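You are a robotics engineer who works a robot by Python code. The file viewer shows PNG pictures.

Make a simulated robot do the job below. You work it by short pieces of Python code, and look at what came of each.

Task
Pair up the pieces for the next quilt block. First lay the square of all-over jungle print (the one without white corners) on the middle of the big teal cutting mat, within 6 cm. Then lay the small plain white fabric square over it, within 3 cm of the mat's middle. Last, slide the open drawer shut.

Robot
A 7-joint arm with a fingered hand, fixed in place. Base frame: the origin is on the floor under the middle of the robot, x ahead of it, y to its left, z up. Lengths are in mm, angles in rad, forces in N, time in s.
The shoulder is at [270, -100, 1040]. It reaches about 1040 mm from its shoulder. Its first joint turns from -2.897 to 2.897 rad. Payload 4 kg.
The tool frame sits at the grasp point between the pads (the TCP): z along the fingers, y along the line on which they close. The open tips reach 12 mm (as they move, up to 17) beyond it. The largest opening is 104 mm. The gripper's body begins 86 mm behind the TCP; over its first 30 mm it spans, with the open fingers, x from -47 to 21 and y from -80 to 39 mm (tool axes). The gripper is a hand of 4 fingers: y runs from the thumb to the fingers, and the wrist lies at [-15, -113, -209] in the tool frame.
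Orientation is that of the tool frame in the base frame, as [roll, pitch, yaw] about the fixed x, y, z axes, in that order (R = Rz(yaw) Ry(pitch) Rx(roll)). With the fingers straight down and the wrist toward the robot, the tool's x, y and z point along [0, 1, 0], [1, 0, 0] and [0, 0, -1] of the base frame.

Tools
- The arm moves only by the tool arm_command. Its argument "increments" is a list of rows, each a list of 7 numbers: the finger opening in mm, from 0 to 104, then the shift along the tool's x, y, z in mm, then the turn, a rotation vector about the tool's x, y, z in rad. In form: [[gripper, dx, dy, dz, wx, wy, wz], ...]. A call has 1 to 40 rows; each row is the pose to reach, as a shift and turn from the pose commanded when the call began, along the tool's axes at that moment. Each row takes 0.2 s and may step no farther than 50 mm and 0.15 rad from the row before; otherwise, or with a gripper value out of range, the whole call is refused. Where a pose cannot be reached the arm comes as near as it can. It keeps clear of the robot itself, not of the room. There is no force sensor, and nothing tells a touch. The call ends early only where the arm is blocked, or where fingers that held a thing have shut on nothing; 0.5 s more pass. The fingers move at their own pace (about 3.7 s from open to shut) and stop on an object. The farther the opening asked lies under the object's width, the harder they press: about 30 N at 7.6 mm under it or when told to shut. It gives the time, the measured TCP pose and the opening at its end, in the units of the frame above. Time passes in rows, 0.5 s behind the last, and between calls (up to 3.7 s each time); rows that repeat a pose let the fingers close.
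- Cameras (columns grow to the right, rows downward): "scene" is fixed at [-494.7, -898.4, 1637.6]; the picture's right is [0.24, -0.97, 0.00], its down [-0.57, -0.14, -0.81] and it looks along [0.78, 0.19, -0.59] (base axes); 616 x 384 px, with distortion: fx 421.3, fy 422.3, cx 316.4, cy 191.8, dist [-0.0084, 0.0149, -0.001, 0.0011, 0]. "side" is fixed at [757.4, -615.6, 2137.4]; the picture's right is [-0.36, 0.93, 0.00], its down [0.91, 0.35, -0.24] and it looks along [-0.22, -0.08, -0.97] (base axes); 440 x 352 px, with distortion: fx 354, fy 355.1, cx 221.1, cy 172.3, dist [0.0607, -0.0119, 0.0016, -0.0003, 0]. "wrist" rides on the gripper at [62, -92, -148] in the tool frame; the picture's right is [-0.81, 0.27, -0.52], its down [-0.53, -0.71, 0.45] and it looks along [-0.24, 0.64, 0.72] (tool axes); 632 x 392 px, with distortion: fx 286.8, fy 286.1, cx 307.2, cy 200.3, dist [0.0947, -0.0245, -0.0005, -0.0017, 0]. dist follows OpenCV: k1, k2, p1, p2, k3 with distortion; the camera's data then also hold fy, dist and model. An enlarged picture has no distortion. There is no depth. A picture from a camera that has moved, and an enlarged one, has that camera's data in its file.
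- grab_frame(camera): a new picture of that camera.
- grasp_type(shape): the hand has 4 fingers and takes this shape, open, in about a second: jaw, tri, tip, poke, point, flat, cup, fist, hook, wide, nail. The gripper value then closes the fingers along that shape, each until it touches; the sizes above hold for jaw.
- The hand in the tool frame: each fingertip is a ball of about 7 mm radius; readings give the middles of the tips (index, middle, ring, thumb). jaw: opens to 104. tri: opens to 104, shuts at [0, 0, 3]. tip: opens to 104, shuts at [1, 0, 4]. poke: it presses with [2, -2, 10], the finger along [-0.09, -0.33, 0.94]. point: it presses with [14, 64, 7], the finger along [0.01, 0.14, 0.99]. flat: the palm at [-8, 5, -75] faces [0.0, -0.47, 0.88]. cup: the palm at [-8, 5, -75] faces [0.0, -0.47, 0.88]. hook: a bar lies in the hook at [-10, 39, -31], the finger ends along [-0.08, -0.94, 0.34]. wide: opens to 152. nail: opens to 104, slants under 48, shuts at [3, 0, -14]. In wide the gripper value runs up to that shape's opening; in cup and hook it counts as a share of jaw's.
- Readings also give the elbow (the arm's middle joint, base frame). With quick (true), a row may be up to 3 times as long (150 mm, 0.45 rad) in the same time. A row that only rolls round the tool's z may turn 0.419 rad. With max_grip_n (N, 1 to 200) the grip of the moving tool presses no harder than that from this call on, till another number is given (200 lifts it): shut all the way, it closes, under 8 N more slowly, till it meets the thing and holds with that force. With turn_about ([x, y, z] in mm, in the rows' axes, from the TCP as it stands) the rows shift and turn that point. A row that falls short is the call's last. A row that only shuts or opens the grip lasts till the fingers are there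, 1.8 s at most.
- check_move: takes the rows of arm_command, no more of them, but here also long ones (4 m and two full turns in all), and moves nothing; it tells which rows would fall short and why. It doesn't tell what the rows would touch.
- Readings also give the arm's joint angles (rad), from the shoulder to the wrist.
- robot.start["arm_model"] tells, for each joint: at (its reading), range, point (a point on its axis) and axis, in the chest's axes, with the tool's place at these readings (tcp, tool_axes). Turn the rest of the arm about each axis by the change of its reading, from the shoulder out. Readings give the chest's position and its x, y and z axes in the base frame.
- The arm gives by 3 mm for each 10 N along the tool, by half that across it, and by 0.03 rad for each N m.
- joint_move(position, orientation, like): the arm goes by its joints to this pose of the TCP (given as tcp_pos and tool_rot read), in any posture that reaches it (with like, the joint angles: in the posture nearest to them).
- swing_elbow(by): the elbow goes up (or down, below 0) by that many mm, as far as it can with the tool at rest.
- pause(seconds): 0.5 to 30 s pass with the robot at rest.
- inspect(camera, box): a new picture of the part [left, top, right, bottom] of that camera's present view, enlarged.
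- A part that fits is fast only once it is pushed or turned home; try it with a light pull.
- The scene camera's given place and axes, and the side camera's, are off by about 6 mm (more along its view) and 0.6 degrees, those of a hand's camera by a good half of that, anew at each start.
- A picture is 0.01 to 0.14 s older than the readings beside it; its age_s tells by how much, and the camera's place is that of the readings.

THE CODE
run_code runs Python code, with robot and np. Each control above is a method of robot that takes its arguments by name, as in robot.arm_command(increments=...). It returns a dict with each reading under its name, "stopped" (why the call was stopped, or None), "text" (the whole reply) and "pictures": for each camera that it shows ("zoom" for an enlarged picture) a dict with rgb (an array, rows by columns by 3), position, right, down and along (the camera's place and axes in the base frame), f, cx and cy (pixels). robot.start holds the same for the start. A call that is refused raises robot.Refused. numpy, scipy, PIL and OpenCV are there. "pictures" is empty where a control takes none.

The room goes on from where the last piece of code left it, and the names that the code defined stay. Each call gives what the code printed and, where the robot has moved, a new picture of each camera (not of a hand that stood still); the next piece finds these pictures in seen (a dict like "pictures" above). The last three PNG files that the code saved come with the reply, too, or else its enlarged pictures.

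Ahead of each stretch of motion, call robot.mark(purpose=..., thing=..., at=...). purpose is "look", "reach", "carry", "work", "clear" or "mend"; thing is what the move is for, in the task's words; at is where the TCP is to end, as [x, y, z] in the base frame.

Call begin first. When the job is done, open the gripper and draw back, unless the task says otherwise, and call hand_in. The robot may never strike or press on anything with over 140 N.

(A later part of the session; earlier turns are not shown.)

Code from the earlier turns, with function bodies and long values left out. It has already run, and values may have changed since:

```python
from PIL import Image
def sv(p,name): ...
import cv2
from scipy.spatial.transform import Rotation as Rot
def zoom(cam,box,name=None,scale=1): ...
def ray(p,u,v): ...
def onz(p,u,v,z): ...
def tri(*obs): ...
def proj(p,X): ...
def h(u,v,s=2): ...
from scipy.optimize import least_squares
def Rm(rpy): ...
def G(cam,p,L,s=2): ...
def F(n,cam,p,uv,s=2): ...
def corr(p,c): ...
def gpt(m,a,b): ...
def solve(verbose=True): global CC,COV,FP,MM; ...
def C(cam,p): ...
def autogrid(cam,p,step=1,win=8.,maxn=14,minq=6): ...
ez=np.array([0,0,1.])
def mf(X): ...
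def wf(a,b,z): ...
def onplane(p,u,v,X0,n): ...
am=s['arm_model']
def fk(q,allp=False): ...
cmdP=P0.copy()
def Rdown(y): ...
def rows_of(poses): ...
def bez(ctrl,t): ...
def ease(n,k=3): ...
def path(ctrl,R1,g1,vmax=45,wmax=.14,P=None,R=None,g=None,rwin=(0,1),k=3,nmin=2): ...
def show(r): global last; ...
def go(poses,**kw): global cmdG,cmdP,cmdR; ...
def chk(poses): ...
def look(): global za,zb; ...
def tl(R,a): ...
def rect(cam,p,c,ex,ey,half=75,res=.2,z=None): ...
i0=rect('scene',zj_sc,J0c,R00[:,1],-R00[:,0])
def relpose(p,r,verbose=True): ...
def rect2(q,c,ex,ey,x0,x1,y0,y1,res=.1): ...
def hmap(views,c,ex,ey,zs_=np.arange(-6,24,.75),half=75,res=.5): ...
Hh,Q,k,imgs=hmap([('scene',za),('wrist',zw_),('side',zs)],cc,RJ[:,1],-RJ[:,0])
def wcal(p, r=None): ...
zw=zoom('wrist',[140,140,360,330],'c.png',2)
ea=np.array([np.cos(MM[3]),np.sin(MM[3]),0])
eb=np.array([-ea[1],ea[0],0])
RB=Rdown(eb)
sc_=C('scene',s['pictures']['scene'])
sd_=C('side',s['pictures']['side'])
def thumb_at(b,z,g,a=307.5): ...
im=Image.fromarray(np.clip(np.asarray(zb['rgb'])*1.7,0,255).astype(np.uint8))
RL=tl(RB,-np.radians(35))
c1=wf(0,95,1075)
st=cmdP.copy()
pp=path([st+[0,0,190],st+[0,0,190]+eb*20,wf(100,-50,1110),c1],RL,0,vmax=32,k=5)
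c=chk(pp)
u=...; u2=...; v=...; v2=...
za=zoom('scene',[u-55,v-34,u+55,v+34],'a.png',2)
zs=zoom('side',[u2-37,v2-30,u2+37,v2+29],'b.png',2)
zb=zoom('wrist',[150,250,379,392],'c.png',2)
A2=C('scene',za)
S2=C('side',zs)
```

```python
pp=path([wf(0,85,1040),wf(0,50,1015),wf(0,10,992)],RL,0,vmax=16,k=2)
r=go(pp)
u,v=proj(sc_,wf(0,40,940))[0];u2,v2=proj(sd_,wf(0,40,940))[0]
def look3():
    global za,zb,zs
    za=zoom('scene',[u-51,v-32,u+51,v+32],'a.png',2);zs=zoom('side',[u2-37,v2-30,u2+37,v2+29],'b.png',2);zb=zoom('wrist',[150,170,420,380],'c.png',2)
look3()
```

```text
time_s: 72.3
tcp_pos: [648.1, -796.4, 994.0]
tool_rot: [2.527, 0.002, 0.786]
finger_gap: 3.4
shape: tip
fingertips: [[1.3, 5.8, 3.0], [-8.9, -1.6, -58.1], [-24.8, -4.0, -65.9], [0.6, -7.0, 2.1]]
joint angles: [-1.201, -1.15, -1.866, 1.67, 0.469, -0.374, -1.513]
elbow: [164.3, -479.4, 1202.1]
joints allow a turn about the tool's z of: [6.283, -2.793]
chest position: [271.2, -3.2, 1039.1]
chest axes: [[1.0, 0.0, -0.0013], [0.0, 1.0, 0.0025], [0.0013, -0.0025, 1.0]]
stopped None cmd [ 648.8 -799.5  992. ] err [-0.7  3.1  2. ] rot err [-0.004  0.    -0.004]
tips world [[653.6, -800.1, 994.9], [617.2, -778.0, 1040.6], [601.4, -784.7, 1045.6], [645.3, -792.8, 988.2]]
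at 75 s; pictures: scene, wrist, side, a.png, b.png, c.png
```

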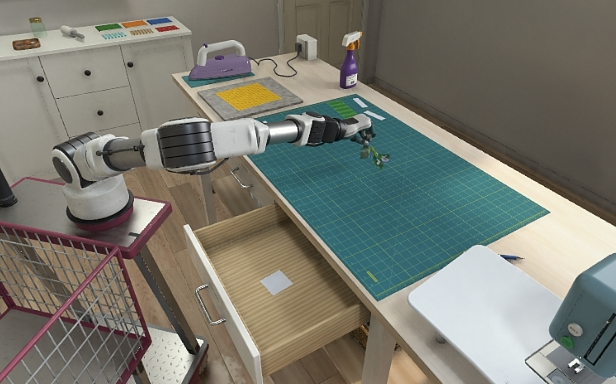

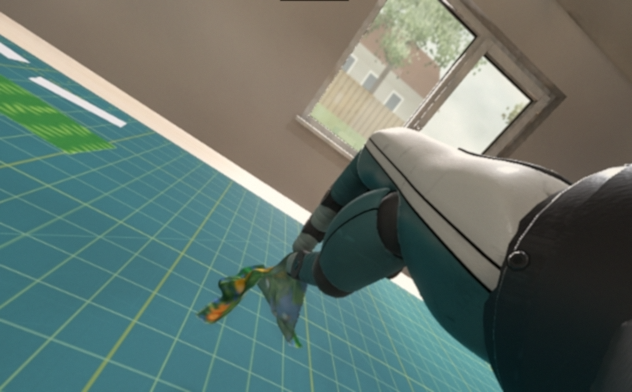

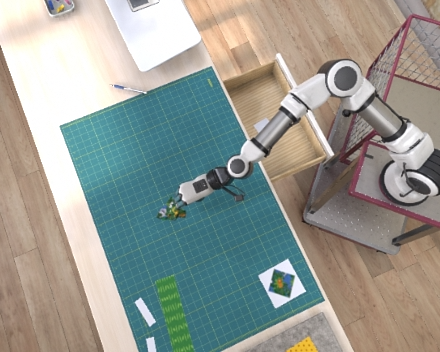

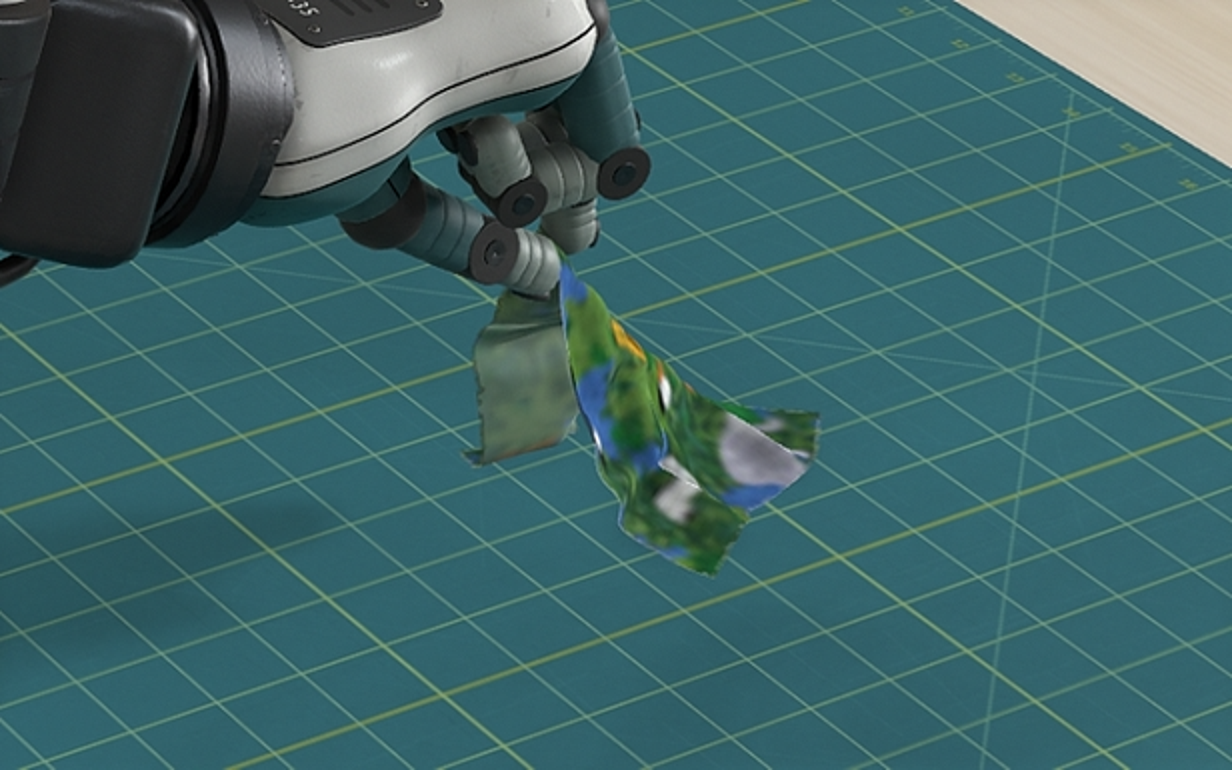

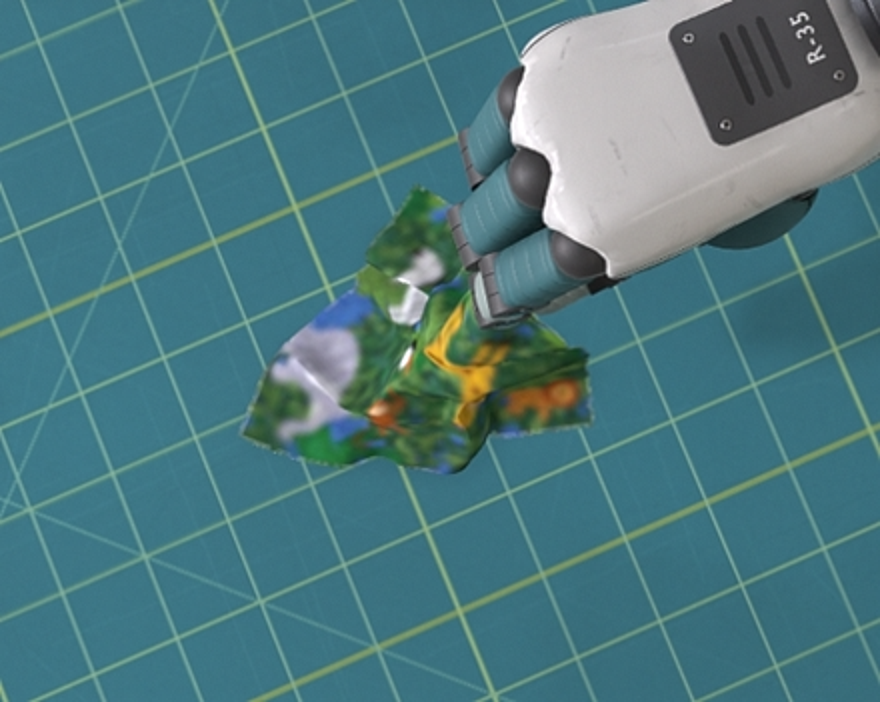

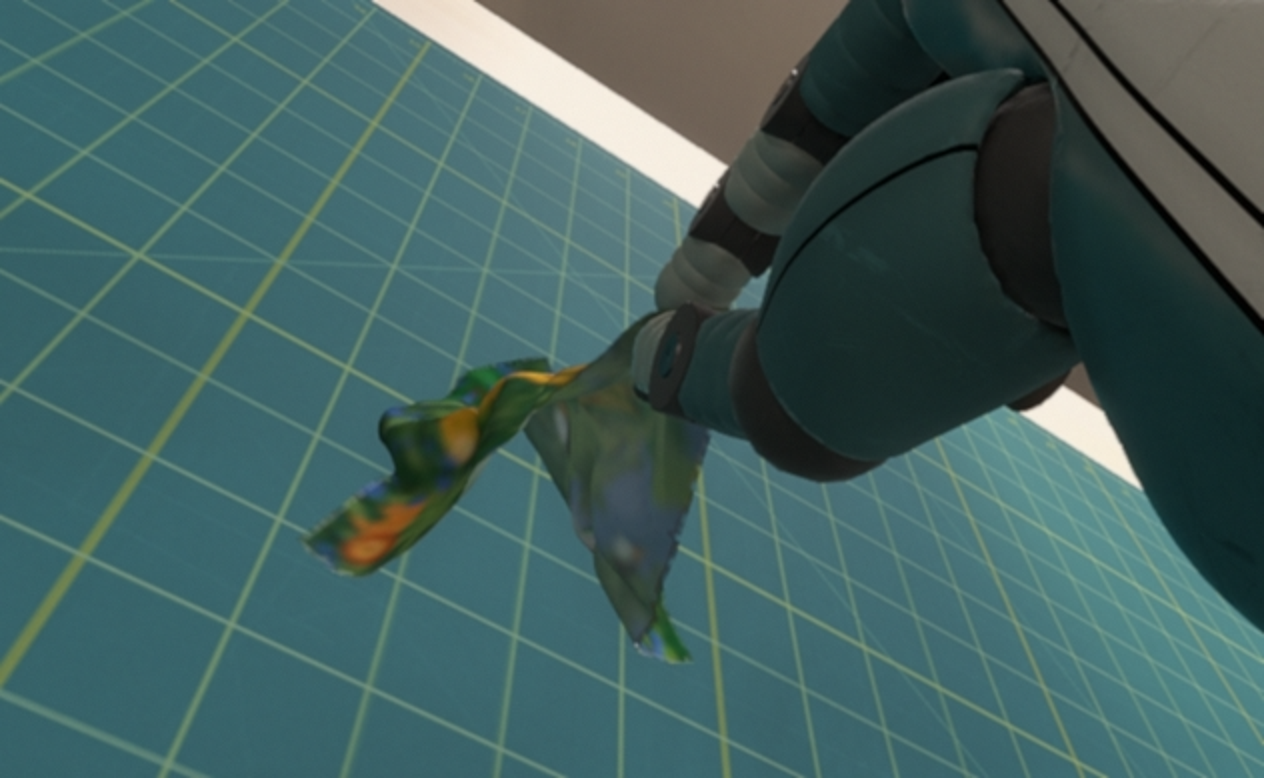

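```python
pp=path([wf(5,-15,965),wf(10,-35,942),wf(10,-60,935)],RL,0,vmax=14,k=2)
r=go(pp)
u,v=proj(sc_,wf(0,0,925))[0];u2,v2=proj(sd_,wf(0,-10,920))[0]
look3()
```

```text
time_s: 81.3
tcp_pos: [591.3, -755.4, 937.4]
tool_rot: [2.53, 0.003, 0.784]
finger_gap: 3.4
shape: tip
fingertips: [[1.3, 5.8, 3.0], [-8.9, -1.6, -58.1], [-24.8, -4.0, -65.9], [0.6, -7.0, 2.1]]
joint angles: [-1.033, -1.285, -1.805, 1.887, 0.298, -0.476, -1.51]
elbow: [94.4, -472.9, 1149.9]
joints allow a turn about the tool's z of: [6.283, -3.316]
chest position: [271.1, -3.2, 1039.1]
chest axes: [[1.0, 0.0, -0.0012], [0.0, 1.0, 0.0025], [0.0012, -0.0025, 1.0]]
stopped None cmd [ 592.4 -756.9  935. ] err [-1.1  1.5  2.4] rot err [-0.001 -0.002 -0.003]
tips world [[596.8, -759.1, 938.3], [560.6, -737.0, 984.1], [544.8, -743.7, 989.1], [588.5, -751.8, 931.7]]
at 84 s; pictures: scene, wrist, side, a.png, b.png, c.png
```

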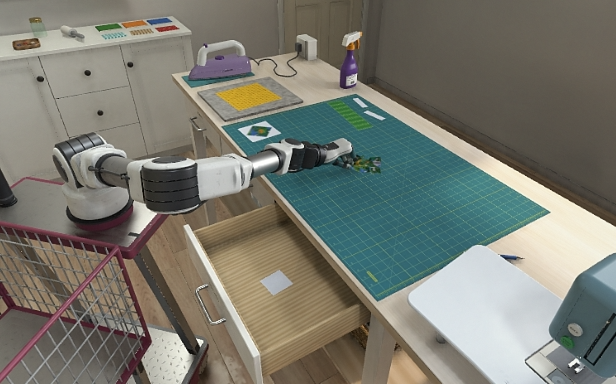

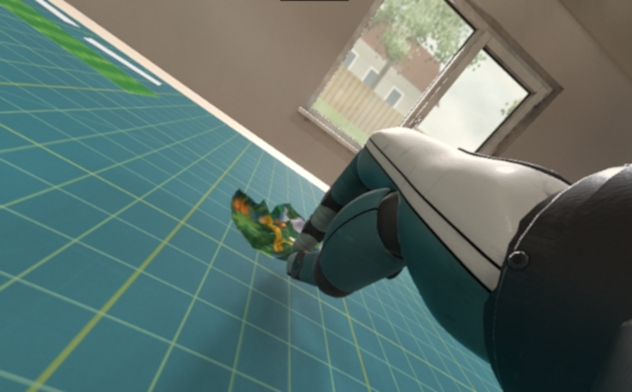

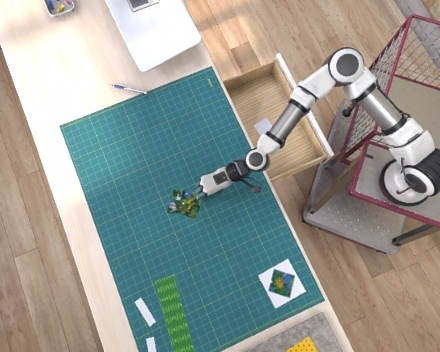

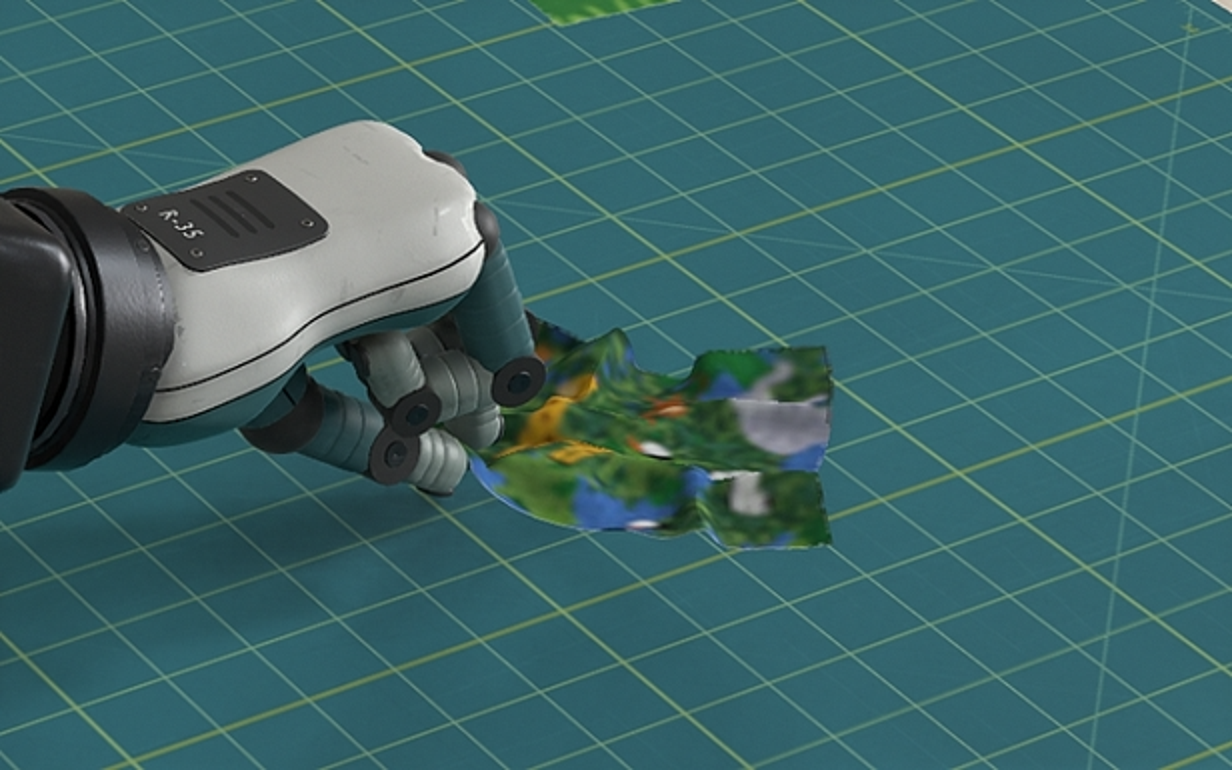

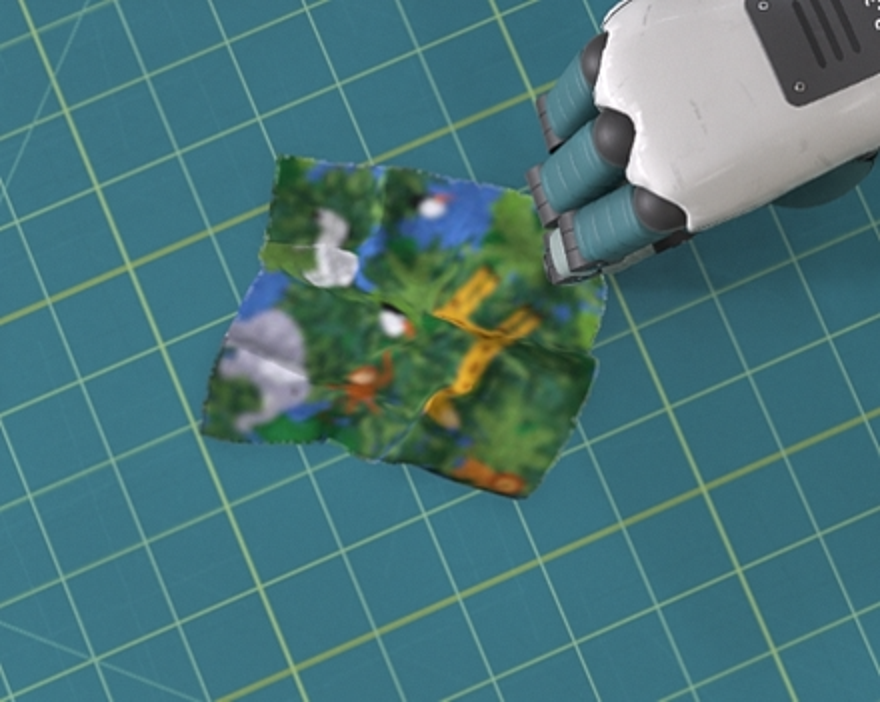

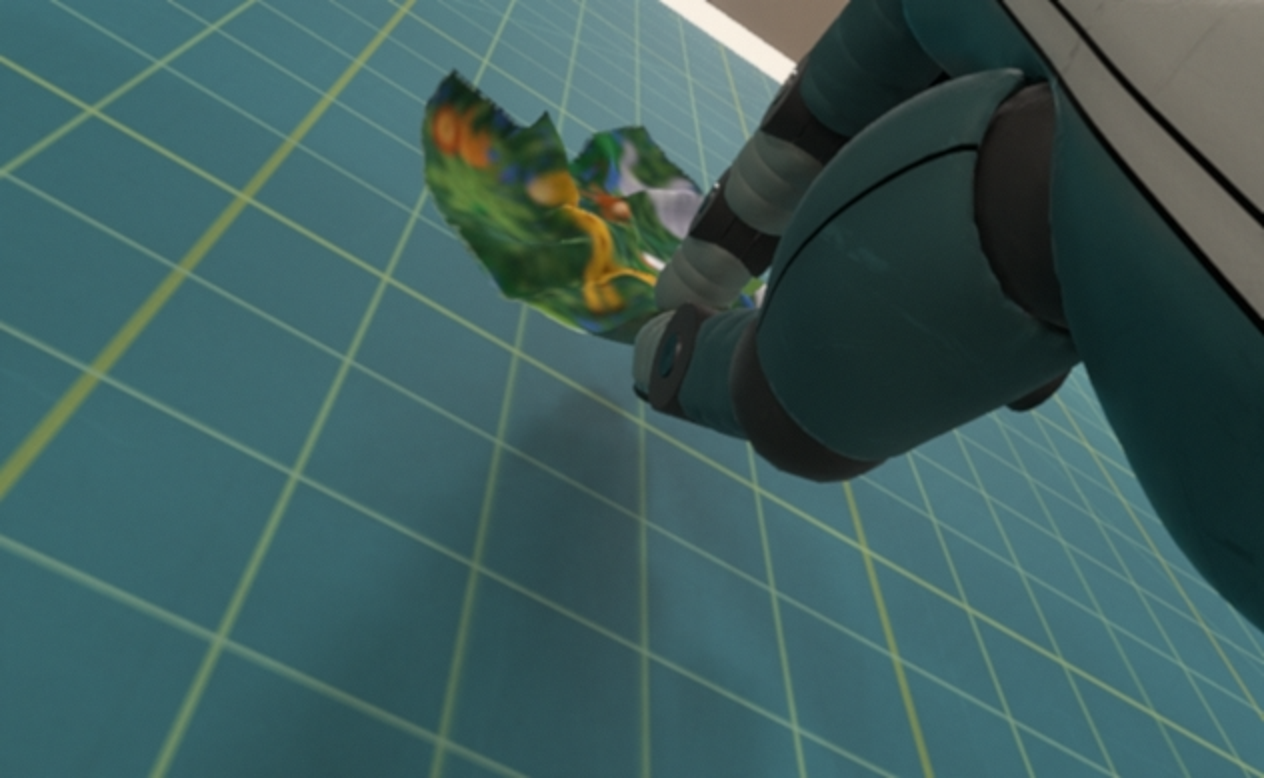

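```python
S2=C('side',zs)
cs=[onz(S2,*h(*q),z_) for q,z_ in [((277,155),917),((200,435),920),((528,498),928)]]+[np.array(last['tcp_pos'])-8*eb]
print(mf(np.array(cs)),mf(np.mean(cs,0)))
st=cmdP.copy();up=wf(5,-70,975)
robot.mark(purpose='clear',thing='square of all-over jungle print',at=[float(x) for x in up])
pp=[(st-ez*3,RL,0),(st-ez*4,RL,8),(st-ez*2-eb*3,RL,14),(st-eb*10,RL,18),(st-eb*18+ez*5,RL,20)]
pp+=path([st-eb*26+ez*20,up],tl(RB,-.2),24,P=pp[-1][0],R=RL,g=20,vmax=14,k=1)
r=go(pp)
look3()
```

```text
[[ 76.4  11.7 917. ]
 [  8.6  62.7 920. ]
 [-47.4 -16.9 928. ]
 [  9.7 -69.9 937.4]] [ 11.8  -3.1 925.6]
time_s: 88.5
tcp_pos: [586.8, -745.8, 975.9]
tool_rot: [2.94, 0.004, 0.778]
finger_gap: 21.9
shape: tip
fingertips: [[0.2, 17.9, 4.0], [-7.5, -4.3, -46.5], [-25.9, -6.4, -55.6], [0.5, -20.5, 2.8]]
joint angles: [-1.183, -0.937, -1.953, 1.695, 1.662, -0.412, -2.454]
elbow: [169.1, -437.9, 1279.3]
joints allow a turn about the tool's z of: [3.142, -0.175]
chest position: [271.2, -3.1, 1039.1]
chest axes: [[1.0, -0.0001, -0.0013], [0.0001, 1.0, 0.0024], [0.0013, -0.0024, 1.0]]
stopped None cmd [ 588.9 -746.3  975. ] err [-2.1  0.5  0.9] rot err [-0.002 -0.005  0.003]
tips world [[599.8, -758.7, 975.6], [572.1, -741.3, 1020.6], [556.3, -751.4, 1029.2], [573.4, -731.6, 969.1]]
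at 88 s; pictures: scene, wrist, side, a.png, b.png, c.png
```

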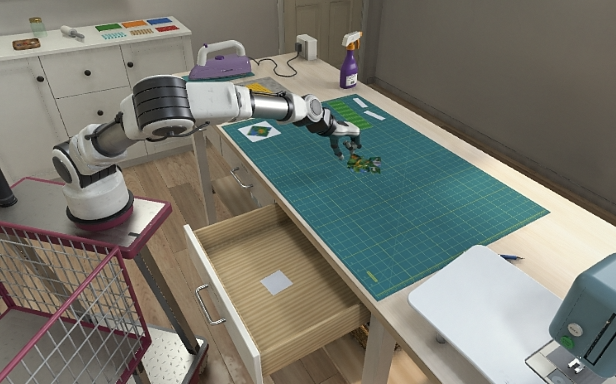

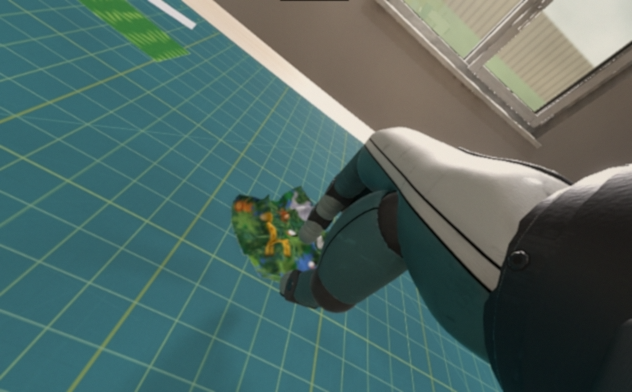

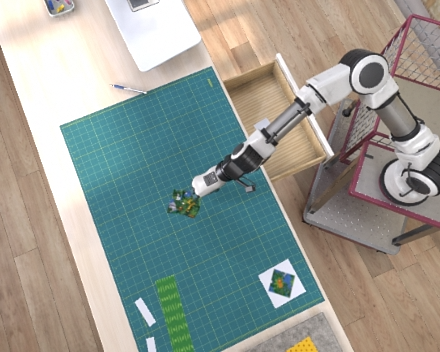

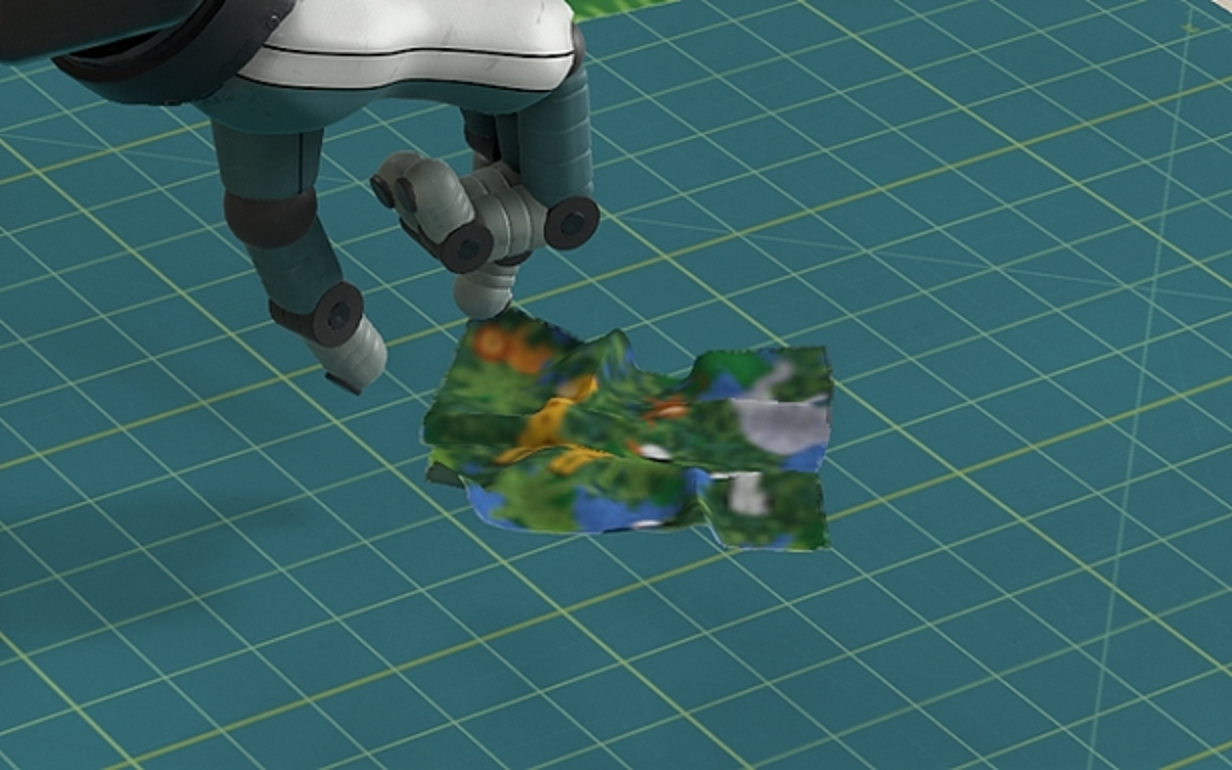

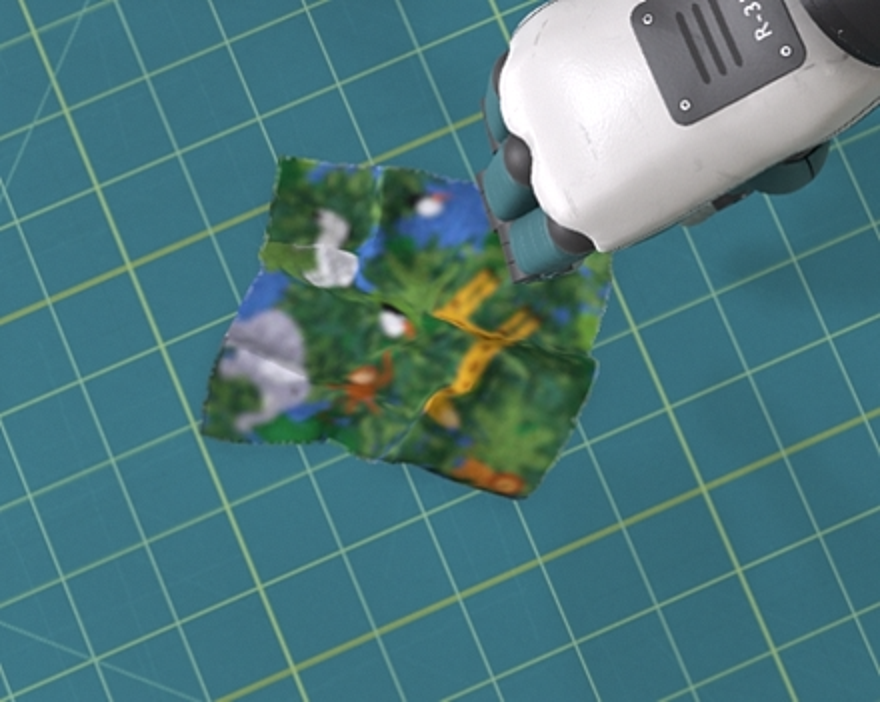

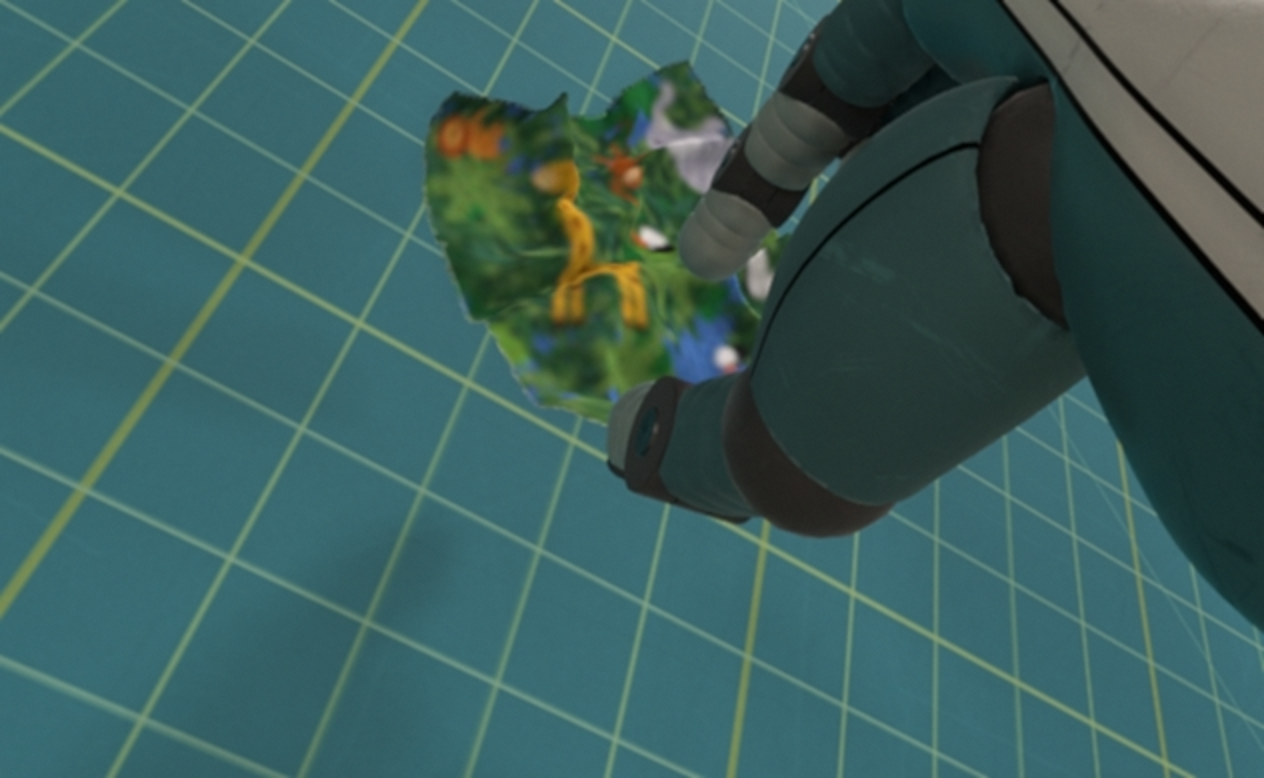

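```python
def survey(c,ex,ey,wrist=True,name='a.png'):
    global za,zs,zw,Hh
    u,v=proj(sc_,c)[0];u2,v2=proj(sd_,c)[0]
    za=zoom('scene',[u-51,v-32,u+51,v+32]);zs=zoom('side',[u2-37,v2-30,u2+37,v2+29])
    views=[('scene',za),('side',zs)]
    if wrist:
        zw=zoom('wrist',[150,130,420,380])
        try:
            q=wcal(zw);zw=corr(q,-CC[2]);views.append(('wrist',zw))
        except Exception as e: print(e)
    Hh,Q,k,imgs=hmap(views,c,ex,ey,np.arange(-2,26,.75))
    ort=np.take_along_axis(np.array([I[1] for I in imgs]),k[None,...,None],0)[0].astype(np.uint8)
    col=cv2.applyColorMap(np.clip((Hh+3)/24*255,0,255).astype(np.uint8),cv2.COLORMAP_JET)[...,::-1].copy();col[Q<.2]=0
    o2=cv2.resize(col,(750,750),interpolation=cv2.INTER_NEAREST)
    for y in range(10,300,16):
        for x in range(10,300,16):
            if Q[y,x]>.2: cv2.putText(o2,'%d'%round(Hh[y,x]),(int(x*2.5)-8,int(y*2.5)+5),0,.45,(255,255,255),1)
    R3=[np.clip(rect(cam,p,c,ex,ey)*1.2,0,255).astype(np.uint8) for cam,p in views]
    if len(R3)<3: R3.append(i0)
    Image.fromarray(np.vstack([np.hstack([R3[1],o2]),np.hstack([R3[0],R3[2]])])).save(name)
cJ=wf(12,-3,916);sx=.6*ea+.8*eb;sy=.8*ea-.6*eb
survey(cJ,sx,sy)
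RS2=Rdown(-sy)
pp=path([cJ+[0,0,60],cJ+[0,0,35]],RS2,26,vmax=20,k=2)
c=chk(pp)
```

```text
wrist 101 [-0.633 -0.435] [0.317 0.155]
read [586.8, -745.8, 975.9] seen [ 586.8 -746.2  976.4] drot [ 0.     0.002 -0.002] tip bottoms [np.float64(969.0), np.float64(1014.1), np.float64(1022.7), np.float64(961.6)] rms 0.27
9 would fall short: row 4, 5, 6, 7, 8, 9 (row 4: joint 2, 7 at its end (1 is at the shoulder); short by 13.0 mm and 0.157 rad; another posture of the arm reaches the last pose)
fingertips at the last pose, as now bent (base frame): [[648.0, -795.0, 949.0], [627.0, -806.0, 1000.0], [627.0, -823.0, 1008.0], [610.0, -800.0, 950.0]]
at 88 s; pictures: scene, wrist, side, a.png
```

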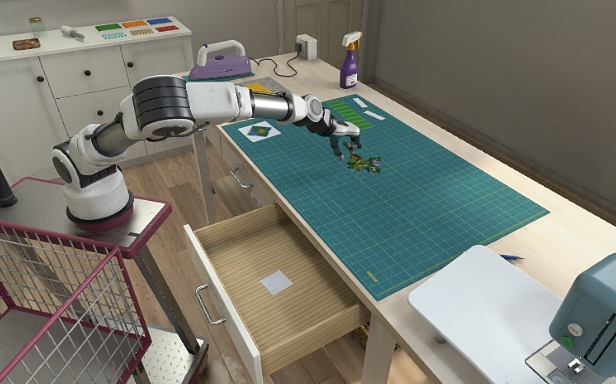

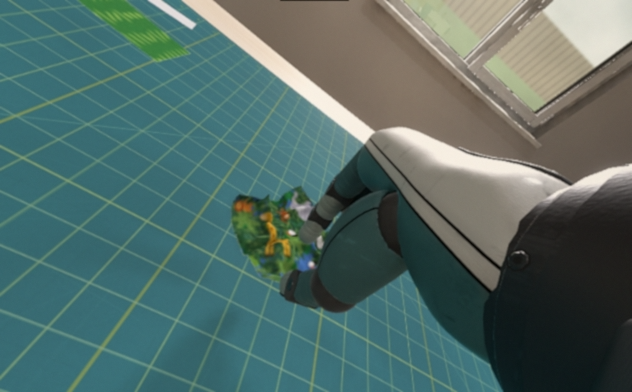

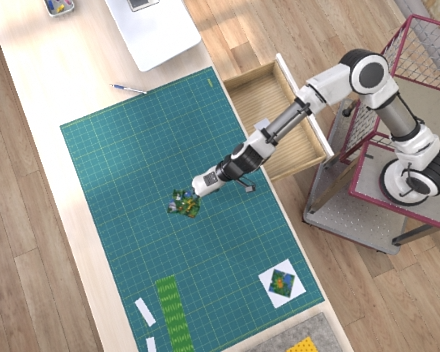

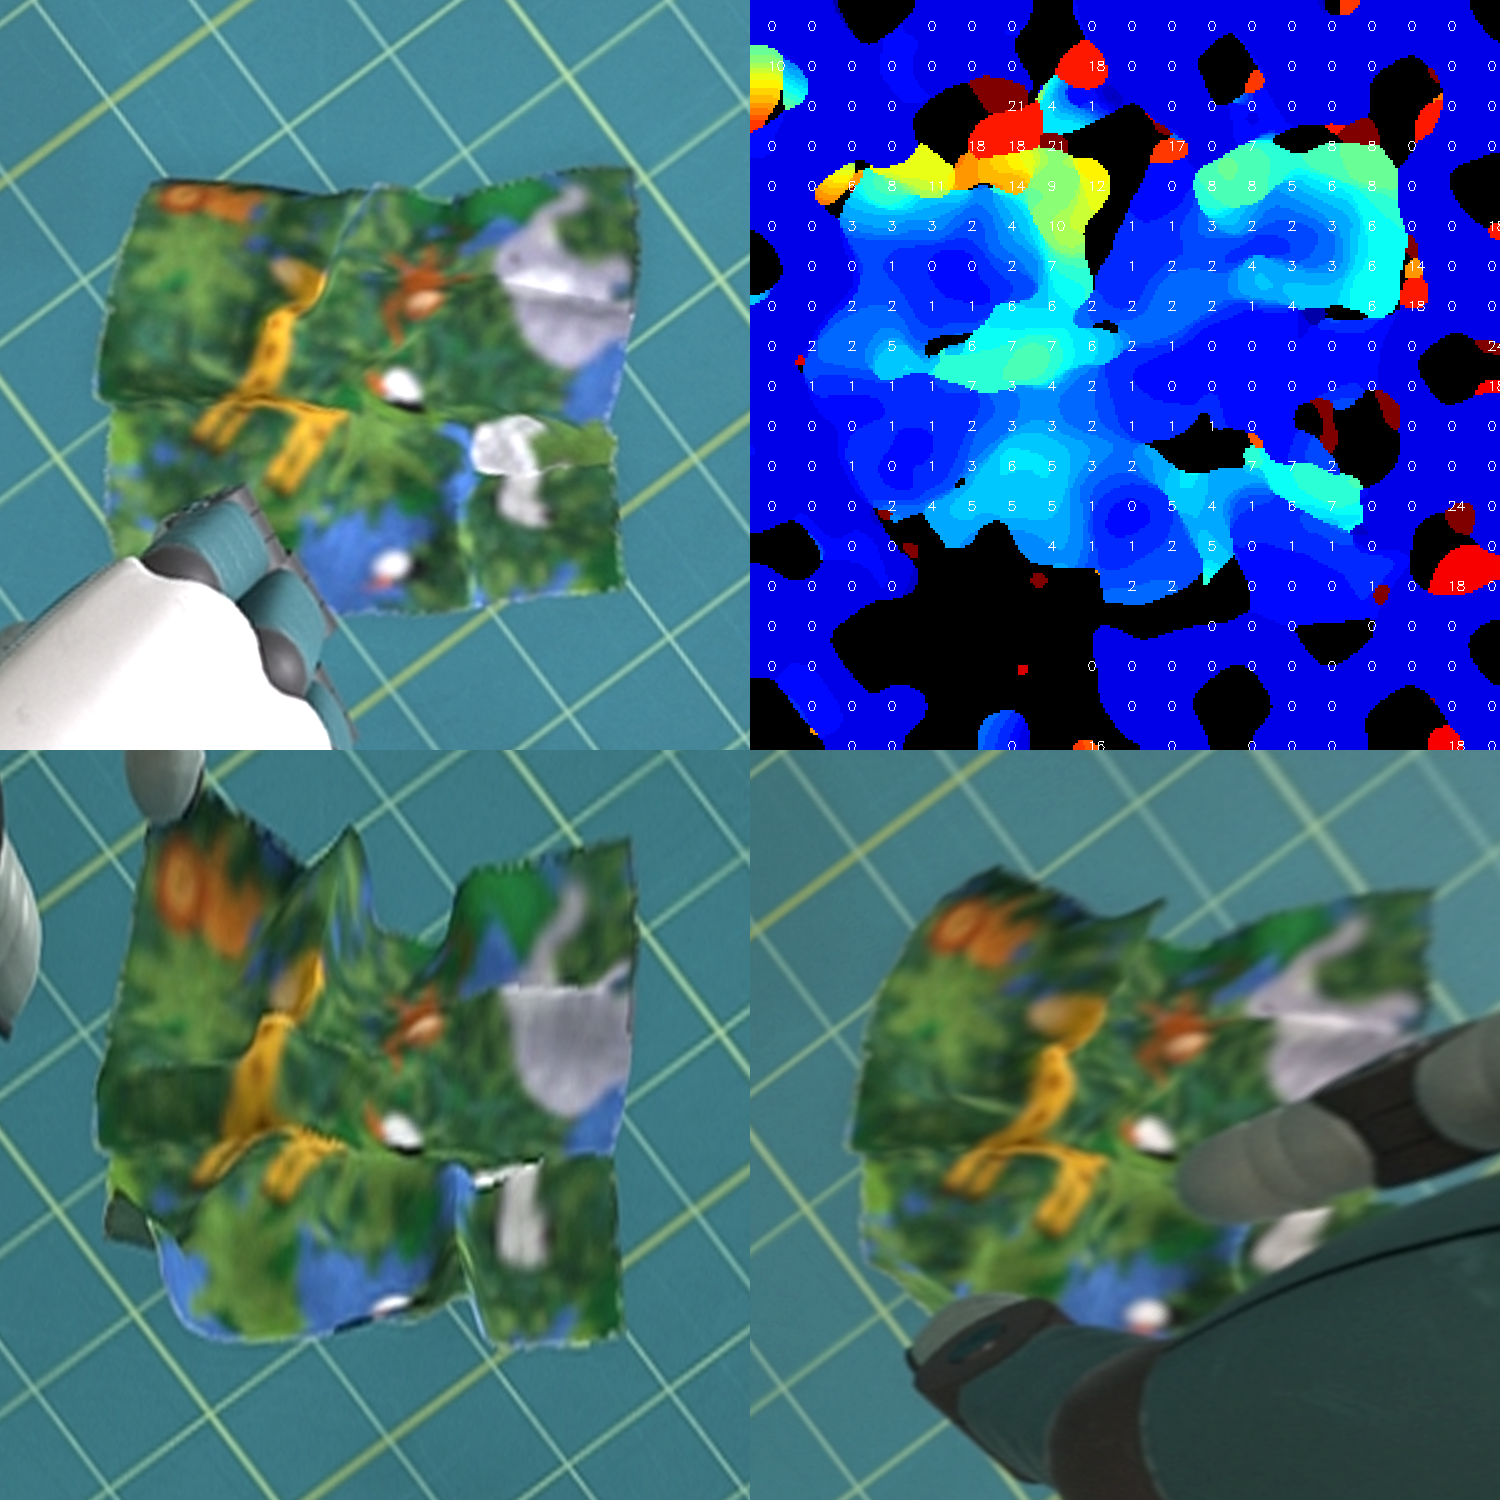

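```python
RNG=np.array(am['range'])
def ik(P,R,q0,w=1.):
    def res(q):
        p,Rq=fk(q);return np.r_[p-P,300*Rot.from_matrix(R.T@Rq).as_rotvec(),w*(q-q0)]
    o=least_squares(res,np.clip(q0,RNG[:,0]+.01,RNG[:,1]-.01),bounds=(RNG[:,0],RNG[:,1]));return o.x,np.linalg.norm(o.fun[:6])
qn=np.array(last['joint angles'])
Pj=cJ+sx*4+sy*3+[0,0,62]
qt,e=ik(Pj,RS2,np.array([-1.5,-1.05,-2.,.9,-.6,.8,-.7]));print(qt,e,fk(qt,True)[2][3])
for f in np.linspace(0,1,9):
    p,Rq,pts=fk(qn+(qt-qn)*f,True);print(mf(p),Rq[:,2],pts[3].round())
```

```text
[-1.632 -1.275 -1.931  0.598 -0.529  1.333 -1.15 ] 0.013496292843959562 [ 331.231 -507.226 1150.227]
[  6.1 -75.3 980. ] [ 0.141 -0.148 -0.979] [ 171. -439. 1279.]
[   4.2   -0.7 1042.6] [ 0.348 -0.317 -0.882] [ 187. -453. 1264.]
[ -11.5   45.5 1097.1] [ 0.52  -0.385 -0.762] [ 204. -466. 1249.]
[ -34.    67.7 1130.2] [ 0.637 -0.364 -0.68 ] [ 223. -477. 1233.]
[ -54.2   72.9 1135.5] [ 0.683 -0.29  -0.671] [ 243. -487. 1217.]
[ -63.1   67.2 1113.8] [ 0.644 -0.202 -0.738] [ 264. -495. 1201.]
[ -54.4   53.4 1072.7] [ 0.512 -0.127 -0.85 ] [ 286. -501. 1184.]
[ -26.4   31.2 1023.4] [ 0.289 -0.067 -0.955] [ 308. -505. 1167.]
[ 16.8  -1.6 978. ] [ 0. -0. -1.] [ 331. -507. 1150.]
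at 88 s; pictures: none, as the robot has not moved
```

```python
robot.mark(purpose='mend',thing='square of all-over jungle print',at=[float(x) for x in cJ+[0,0,10]])
Pj=cJ+sx*4+sy*5+[0,0,55]
r=robot.joint_move(position=[float(x) for x in Pj],orientation=[float(x) for x in Rot.from_matrix(RS2).as_euler('xyz')],like=[float(x) for x in qt])
cmdP=Pj.copy();cmdR=RS2.copy();show(r)
survey(cJ,sx,sy)
```

```text
time_s: 91.8
tcp_pos: [626.9, -803.8, 969.6]
tool_rot: [3.141, -0.001, 1.713]
finger_gap: 21.9
shape: tip
fingertips: [[0.2, 17.9, 4.0], [-7.5, -4.3, -46.5], [-25.9, -6.4, -55.6], [0.5, -20.5, 2.8]]
joint angles: [-1.604, -1.279, -1.901, 0.641, -0.555, 1.318, -1.141]
elbow: [322.6, -509.5, 1150.4]
chest position: [271.4, -3.5, 1039.0]
chest axes: [[1.0, 0.0, -0.0014], [0.0, 1.0, 0.0028], [0.0014, -0.0028, 1.0]]
stopped None cmd [ 626.7 -803.4  971. ] err [ 0.2 -0.4 -1.4] rot err [-0.001  0.001 -0.003]
tips world [[644.6, -801.1, 965.6], [623.7, -811.9, 1016.1], [624.2, -830.4, 1025.2], [606.5, -806.2, 966.8]]
wrist 92 [-2.686  0.585] [0.257 0.224]
read [626.9, -803.8, 969.6] seen [ 624.8 -805.   969.9] drot [-0.002  0.002 -0.001] tip bottoms [np.float64(958.8), np.float64(1009.4), np.float64(1018.5), np.float64(959.1)] rms 0.22
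at 92 s; pictures: scene, wrist, side, a.png
```

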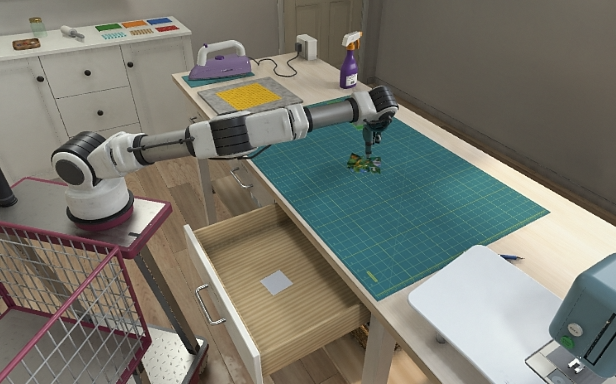

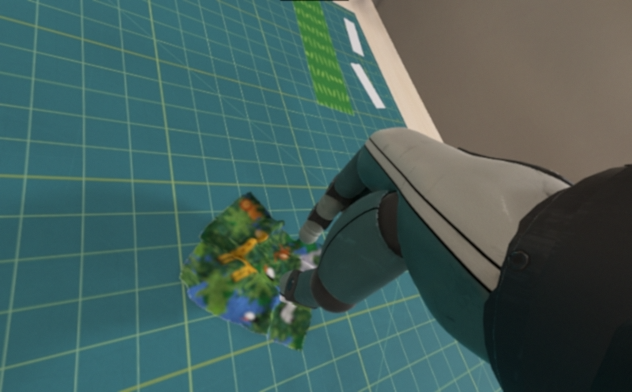

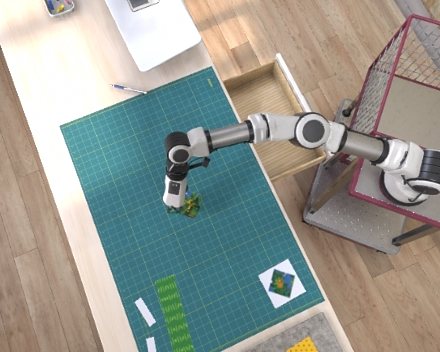

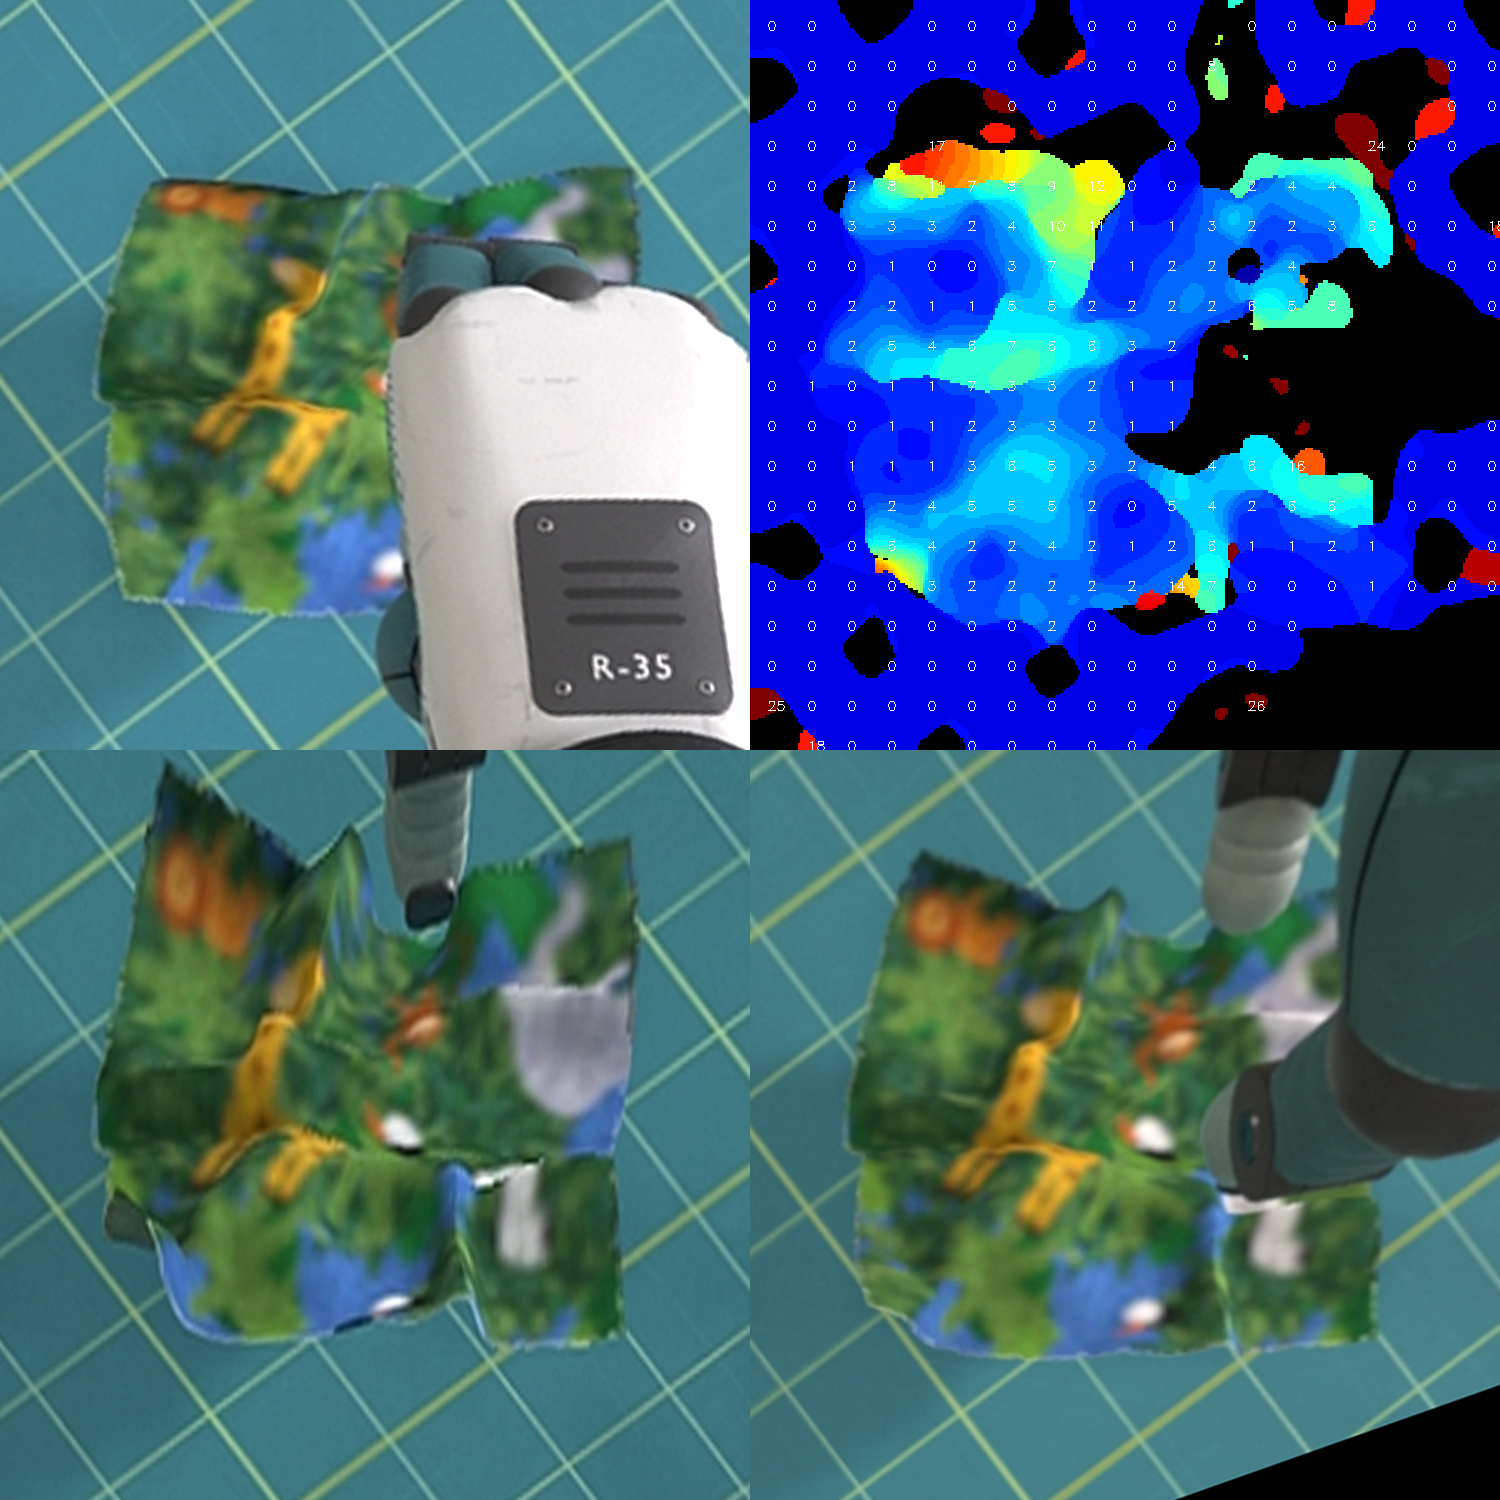

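```python
t4=cmdP-ez*46.2
r=go([(t4+ez*d,RS2,24) for d in (36,22,11,4,0)],max_grip_n=30)
u,v=proj(sc_,cJ)[0];look()
```

```text
time_s: 93.3
tcp_pos: [626.3, -803.7, 928.4]
tool_rot: [3.141, 0.001, 1.713]
finger_gap: 22.5
shape: tip
fingertips: [[0.2, 17.9, 4.0], [-7.5, -4.3, -46.5], [-25.9, -6.4, -55.6], [-1.0, -20.3, 2.8]]
joint angles: [-1.578, -1.319, -1.906, 0.71, -0.576, 1.243, -1.148]
elbow: [309.1, -511.9, 1128.8]
joints allow a turn about the tool's z of: [2.967, -0.175]
chest position: [271.2, -3.1, 1039.1]
chest axes: [[1.0, 0.0, -0.0013], [0.0, 1.0, 0.0024], [0.0013, -0.0024, 1.0]]
stopped None cmd [ 626.7 -803.4  924.8] err [-0.4 -0.3  3.6] rot err [-0.001 -0.001 -0.003]
tips world [[644.0, -801.0, 924.4], [623.1, -811.7, 974.9], [623.6, -830.2, 984.0], [606.3, -807.6, 925.6]]
at 93 s; pictures: scene, wrist, side, a.png, b.png
```

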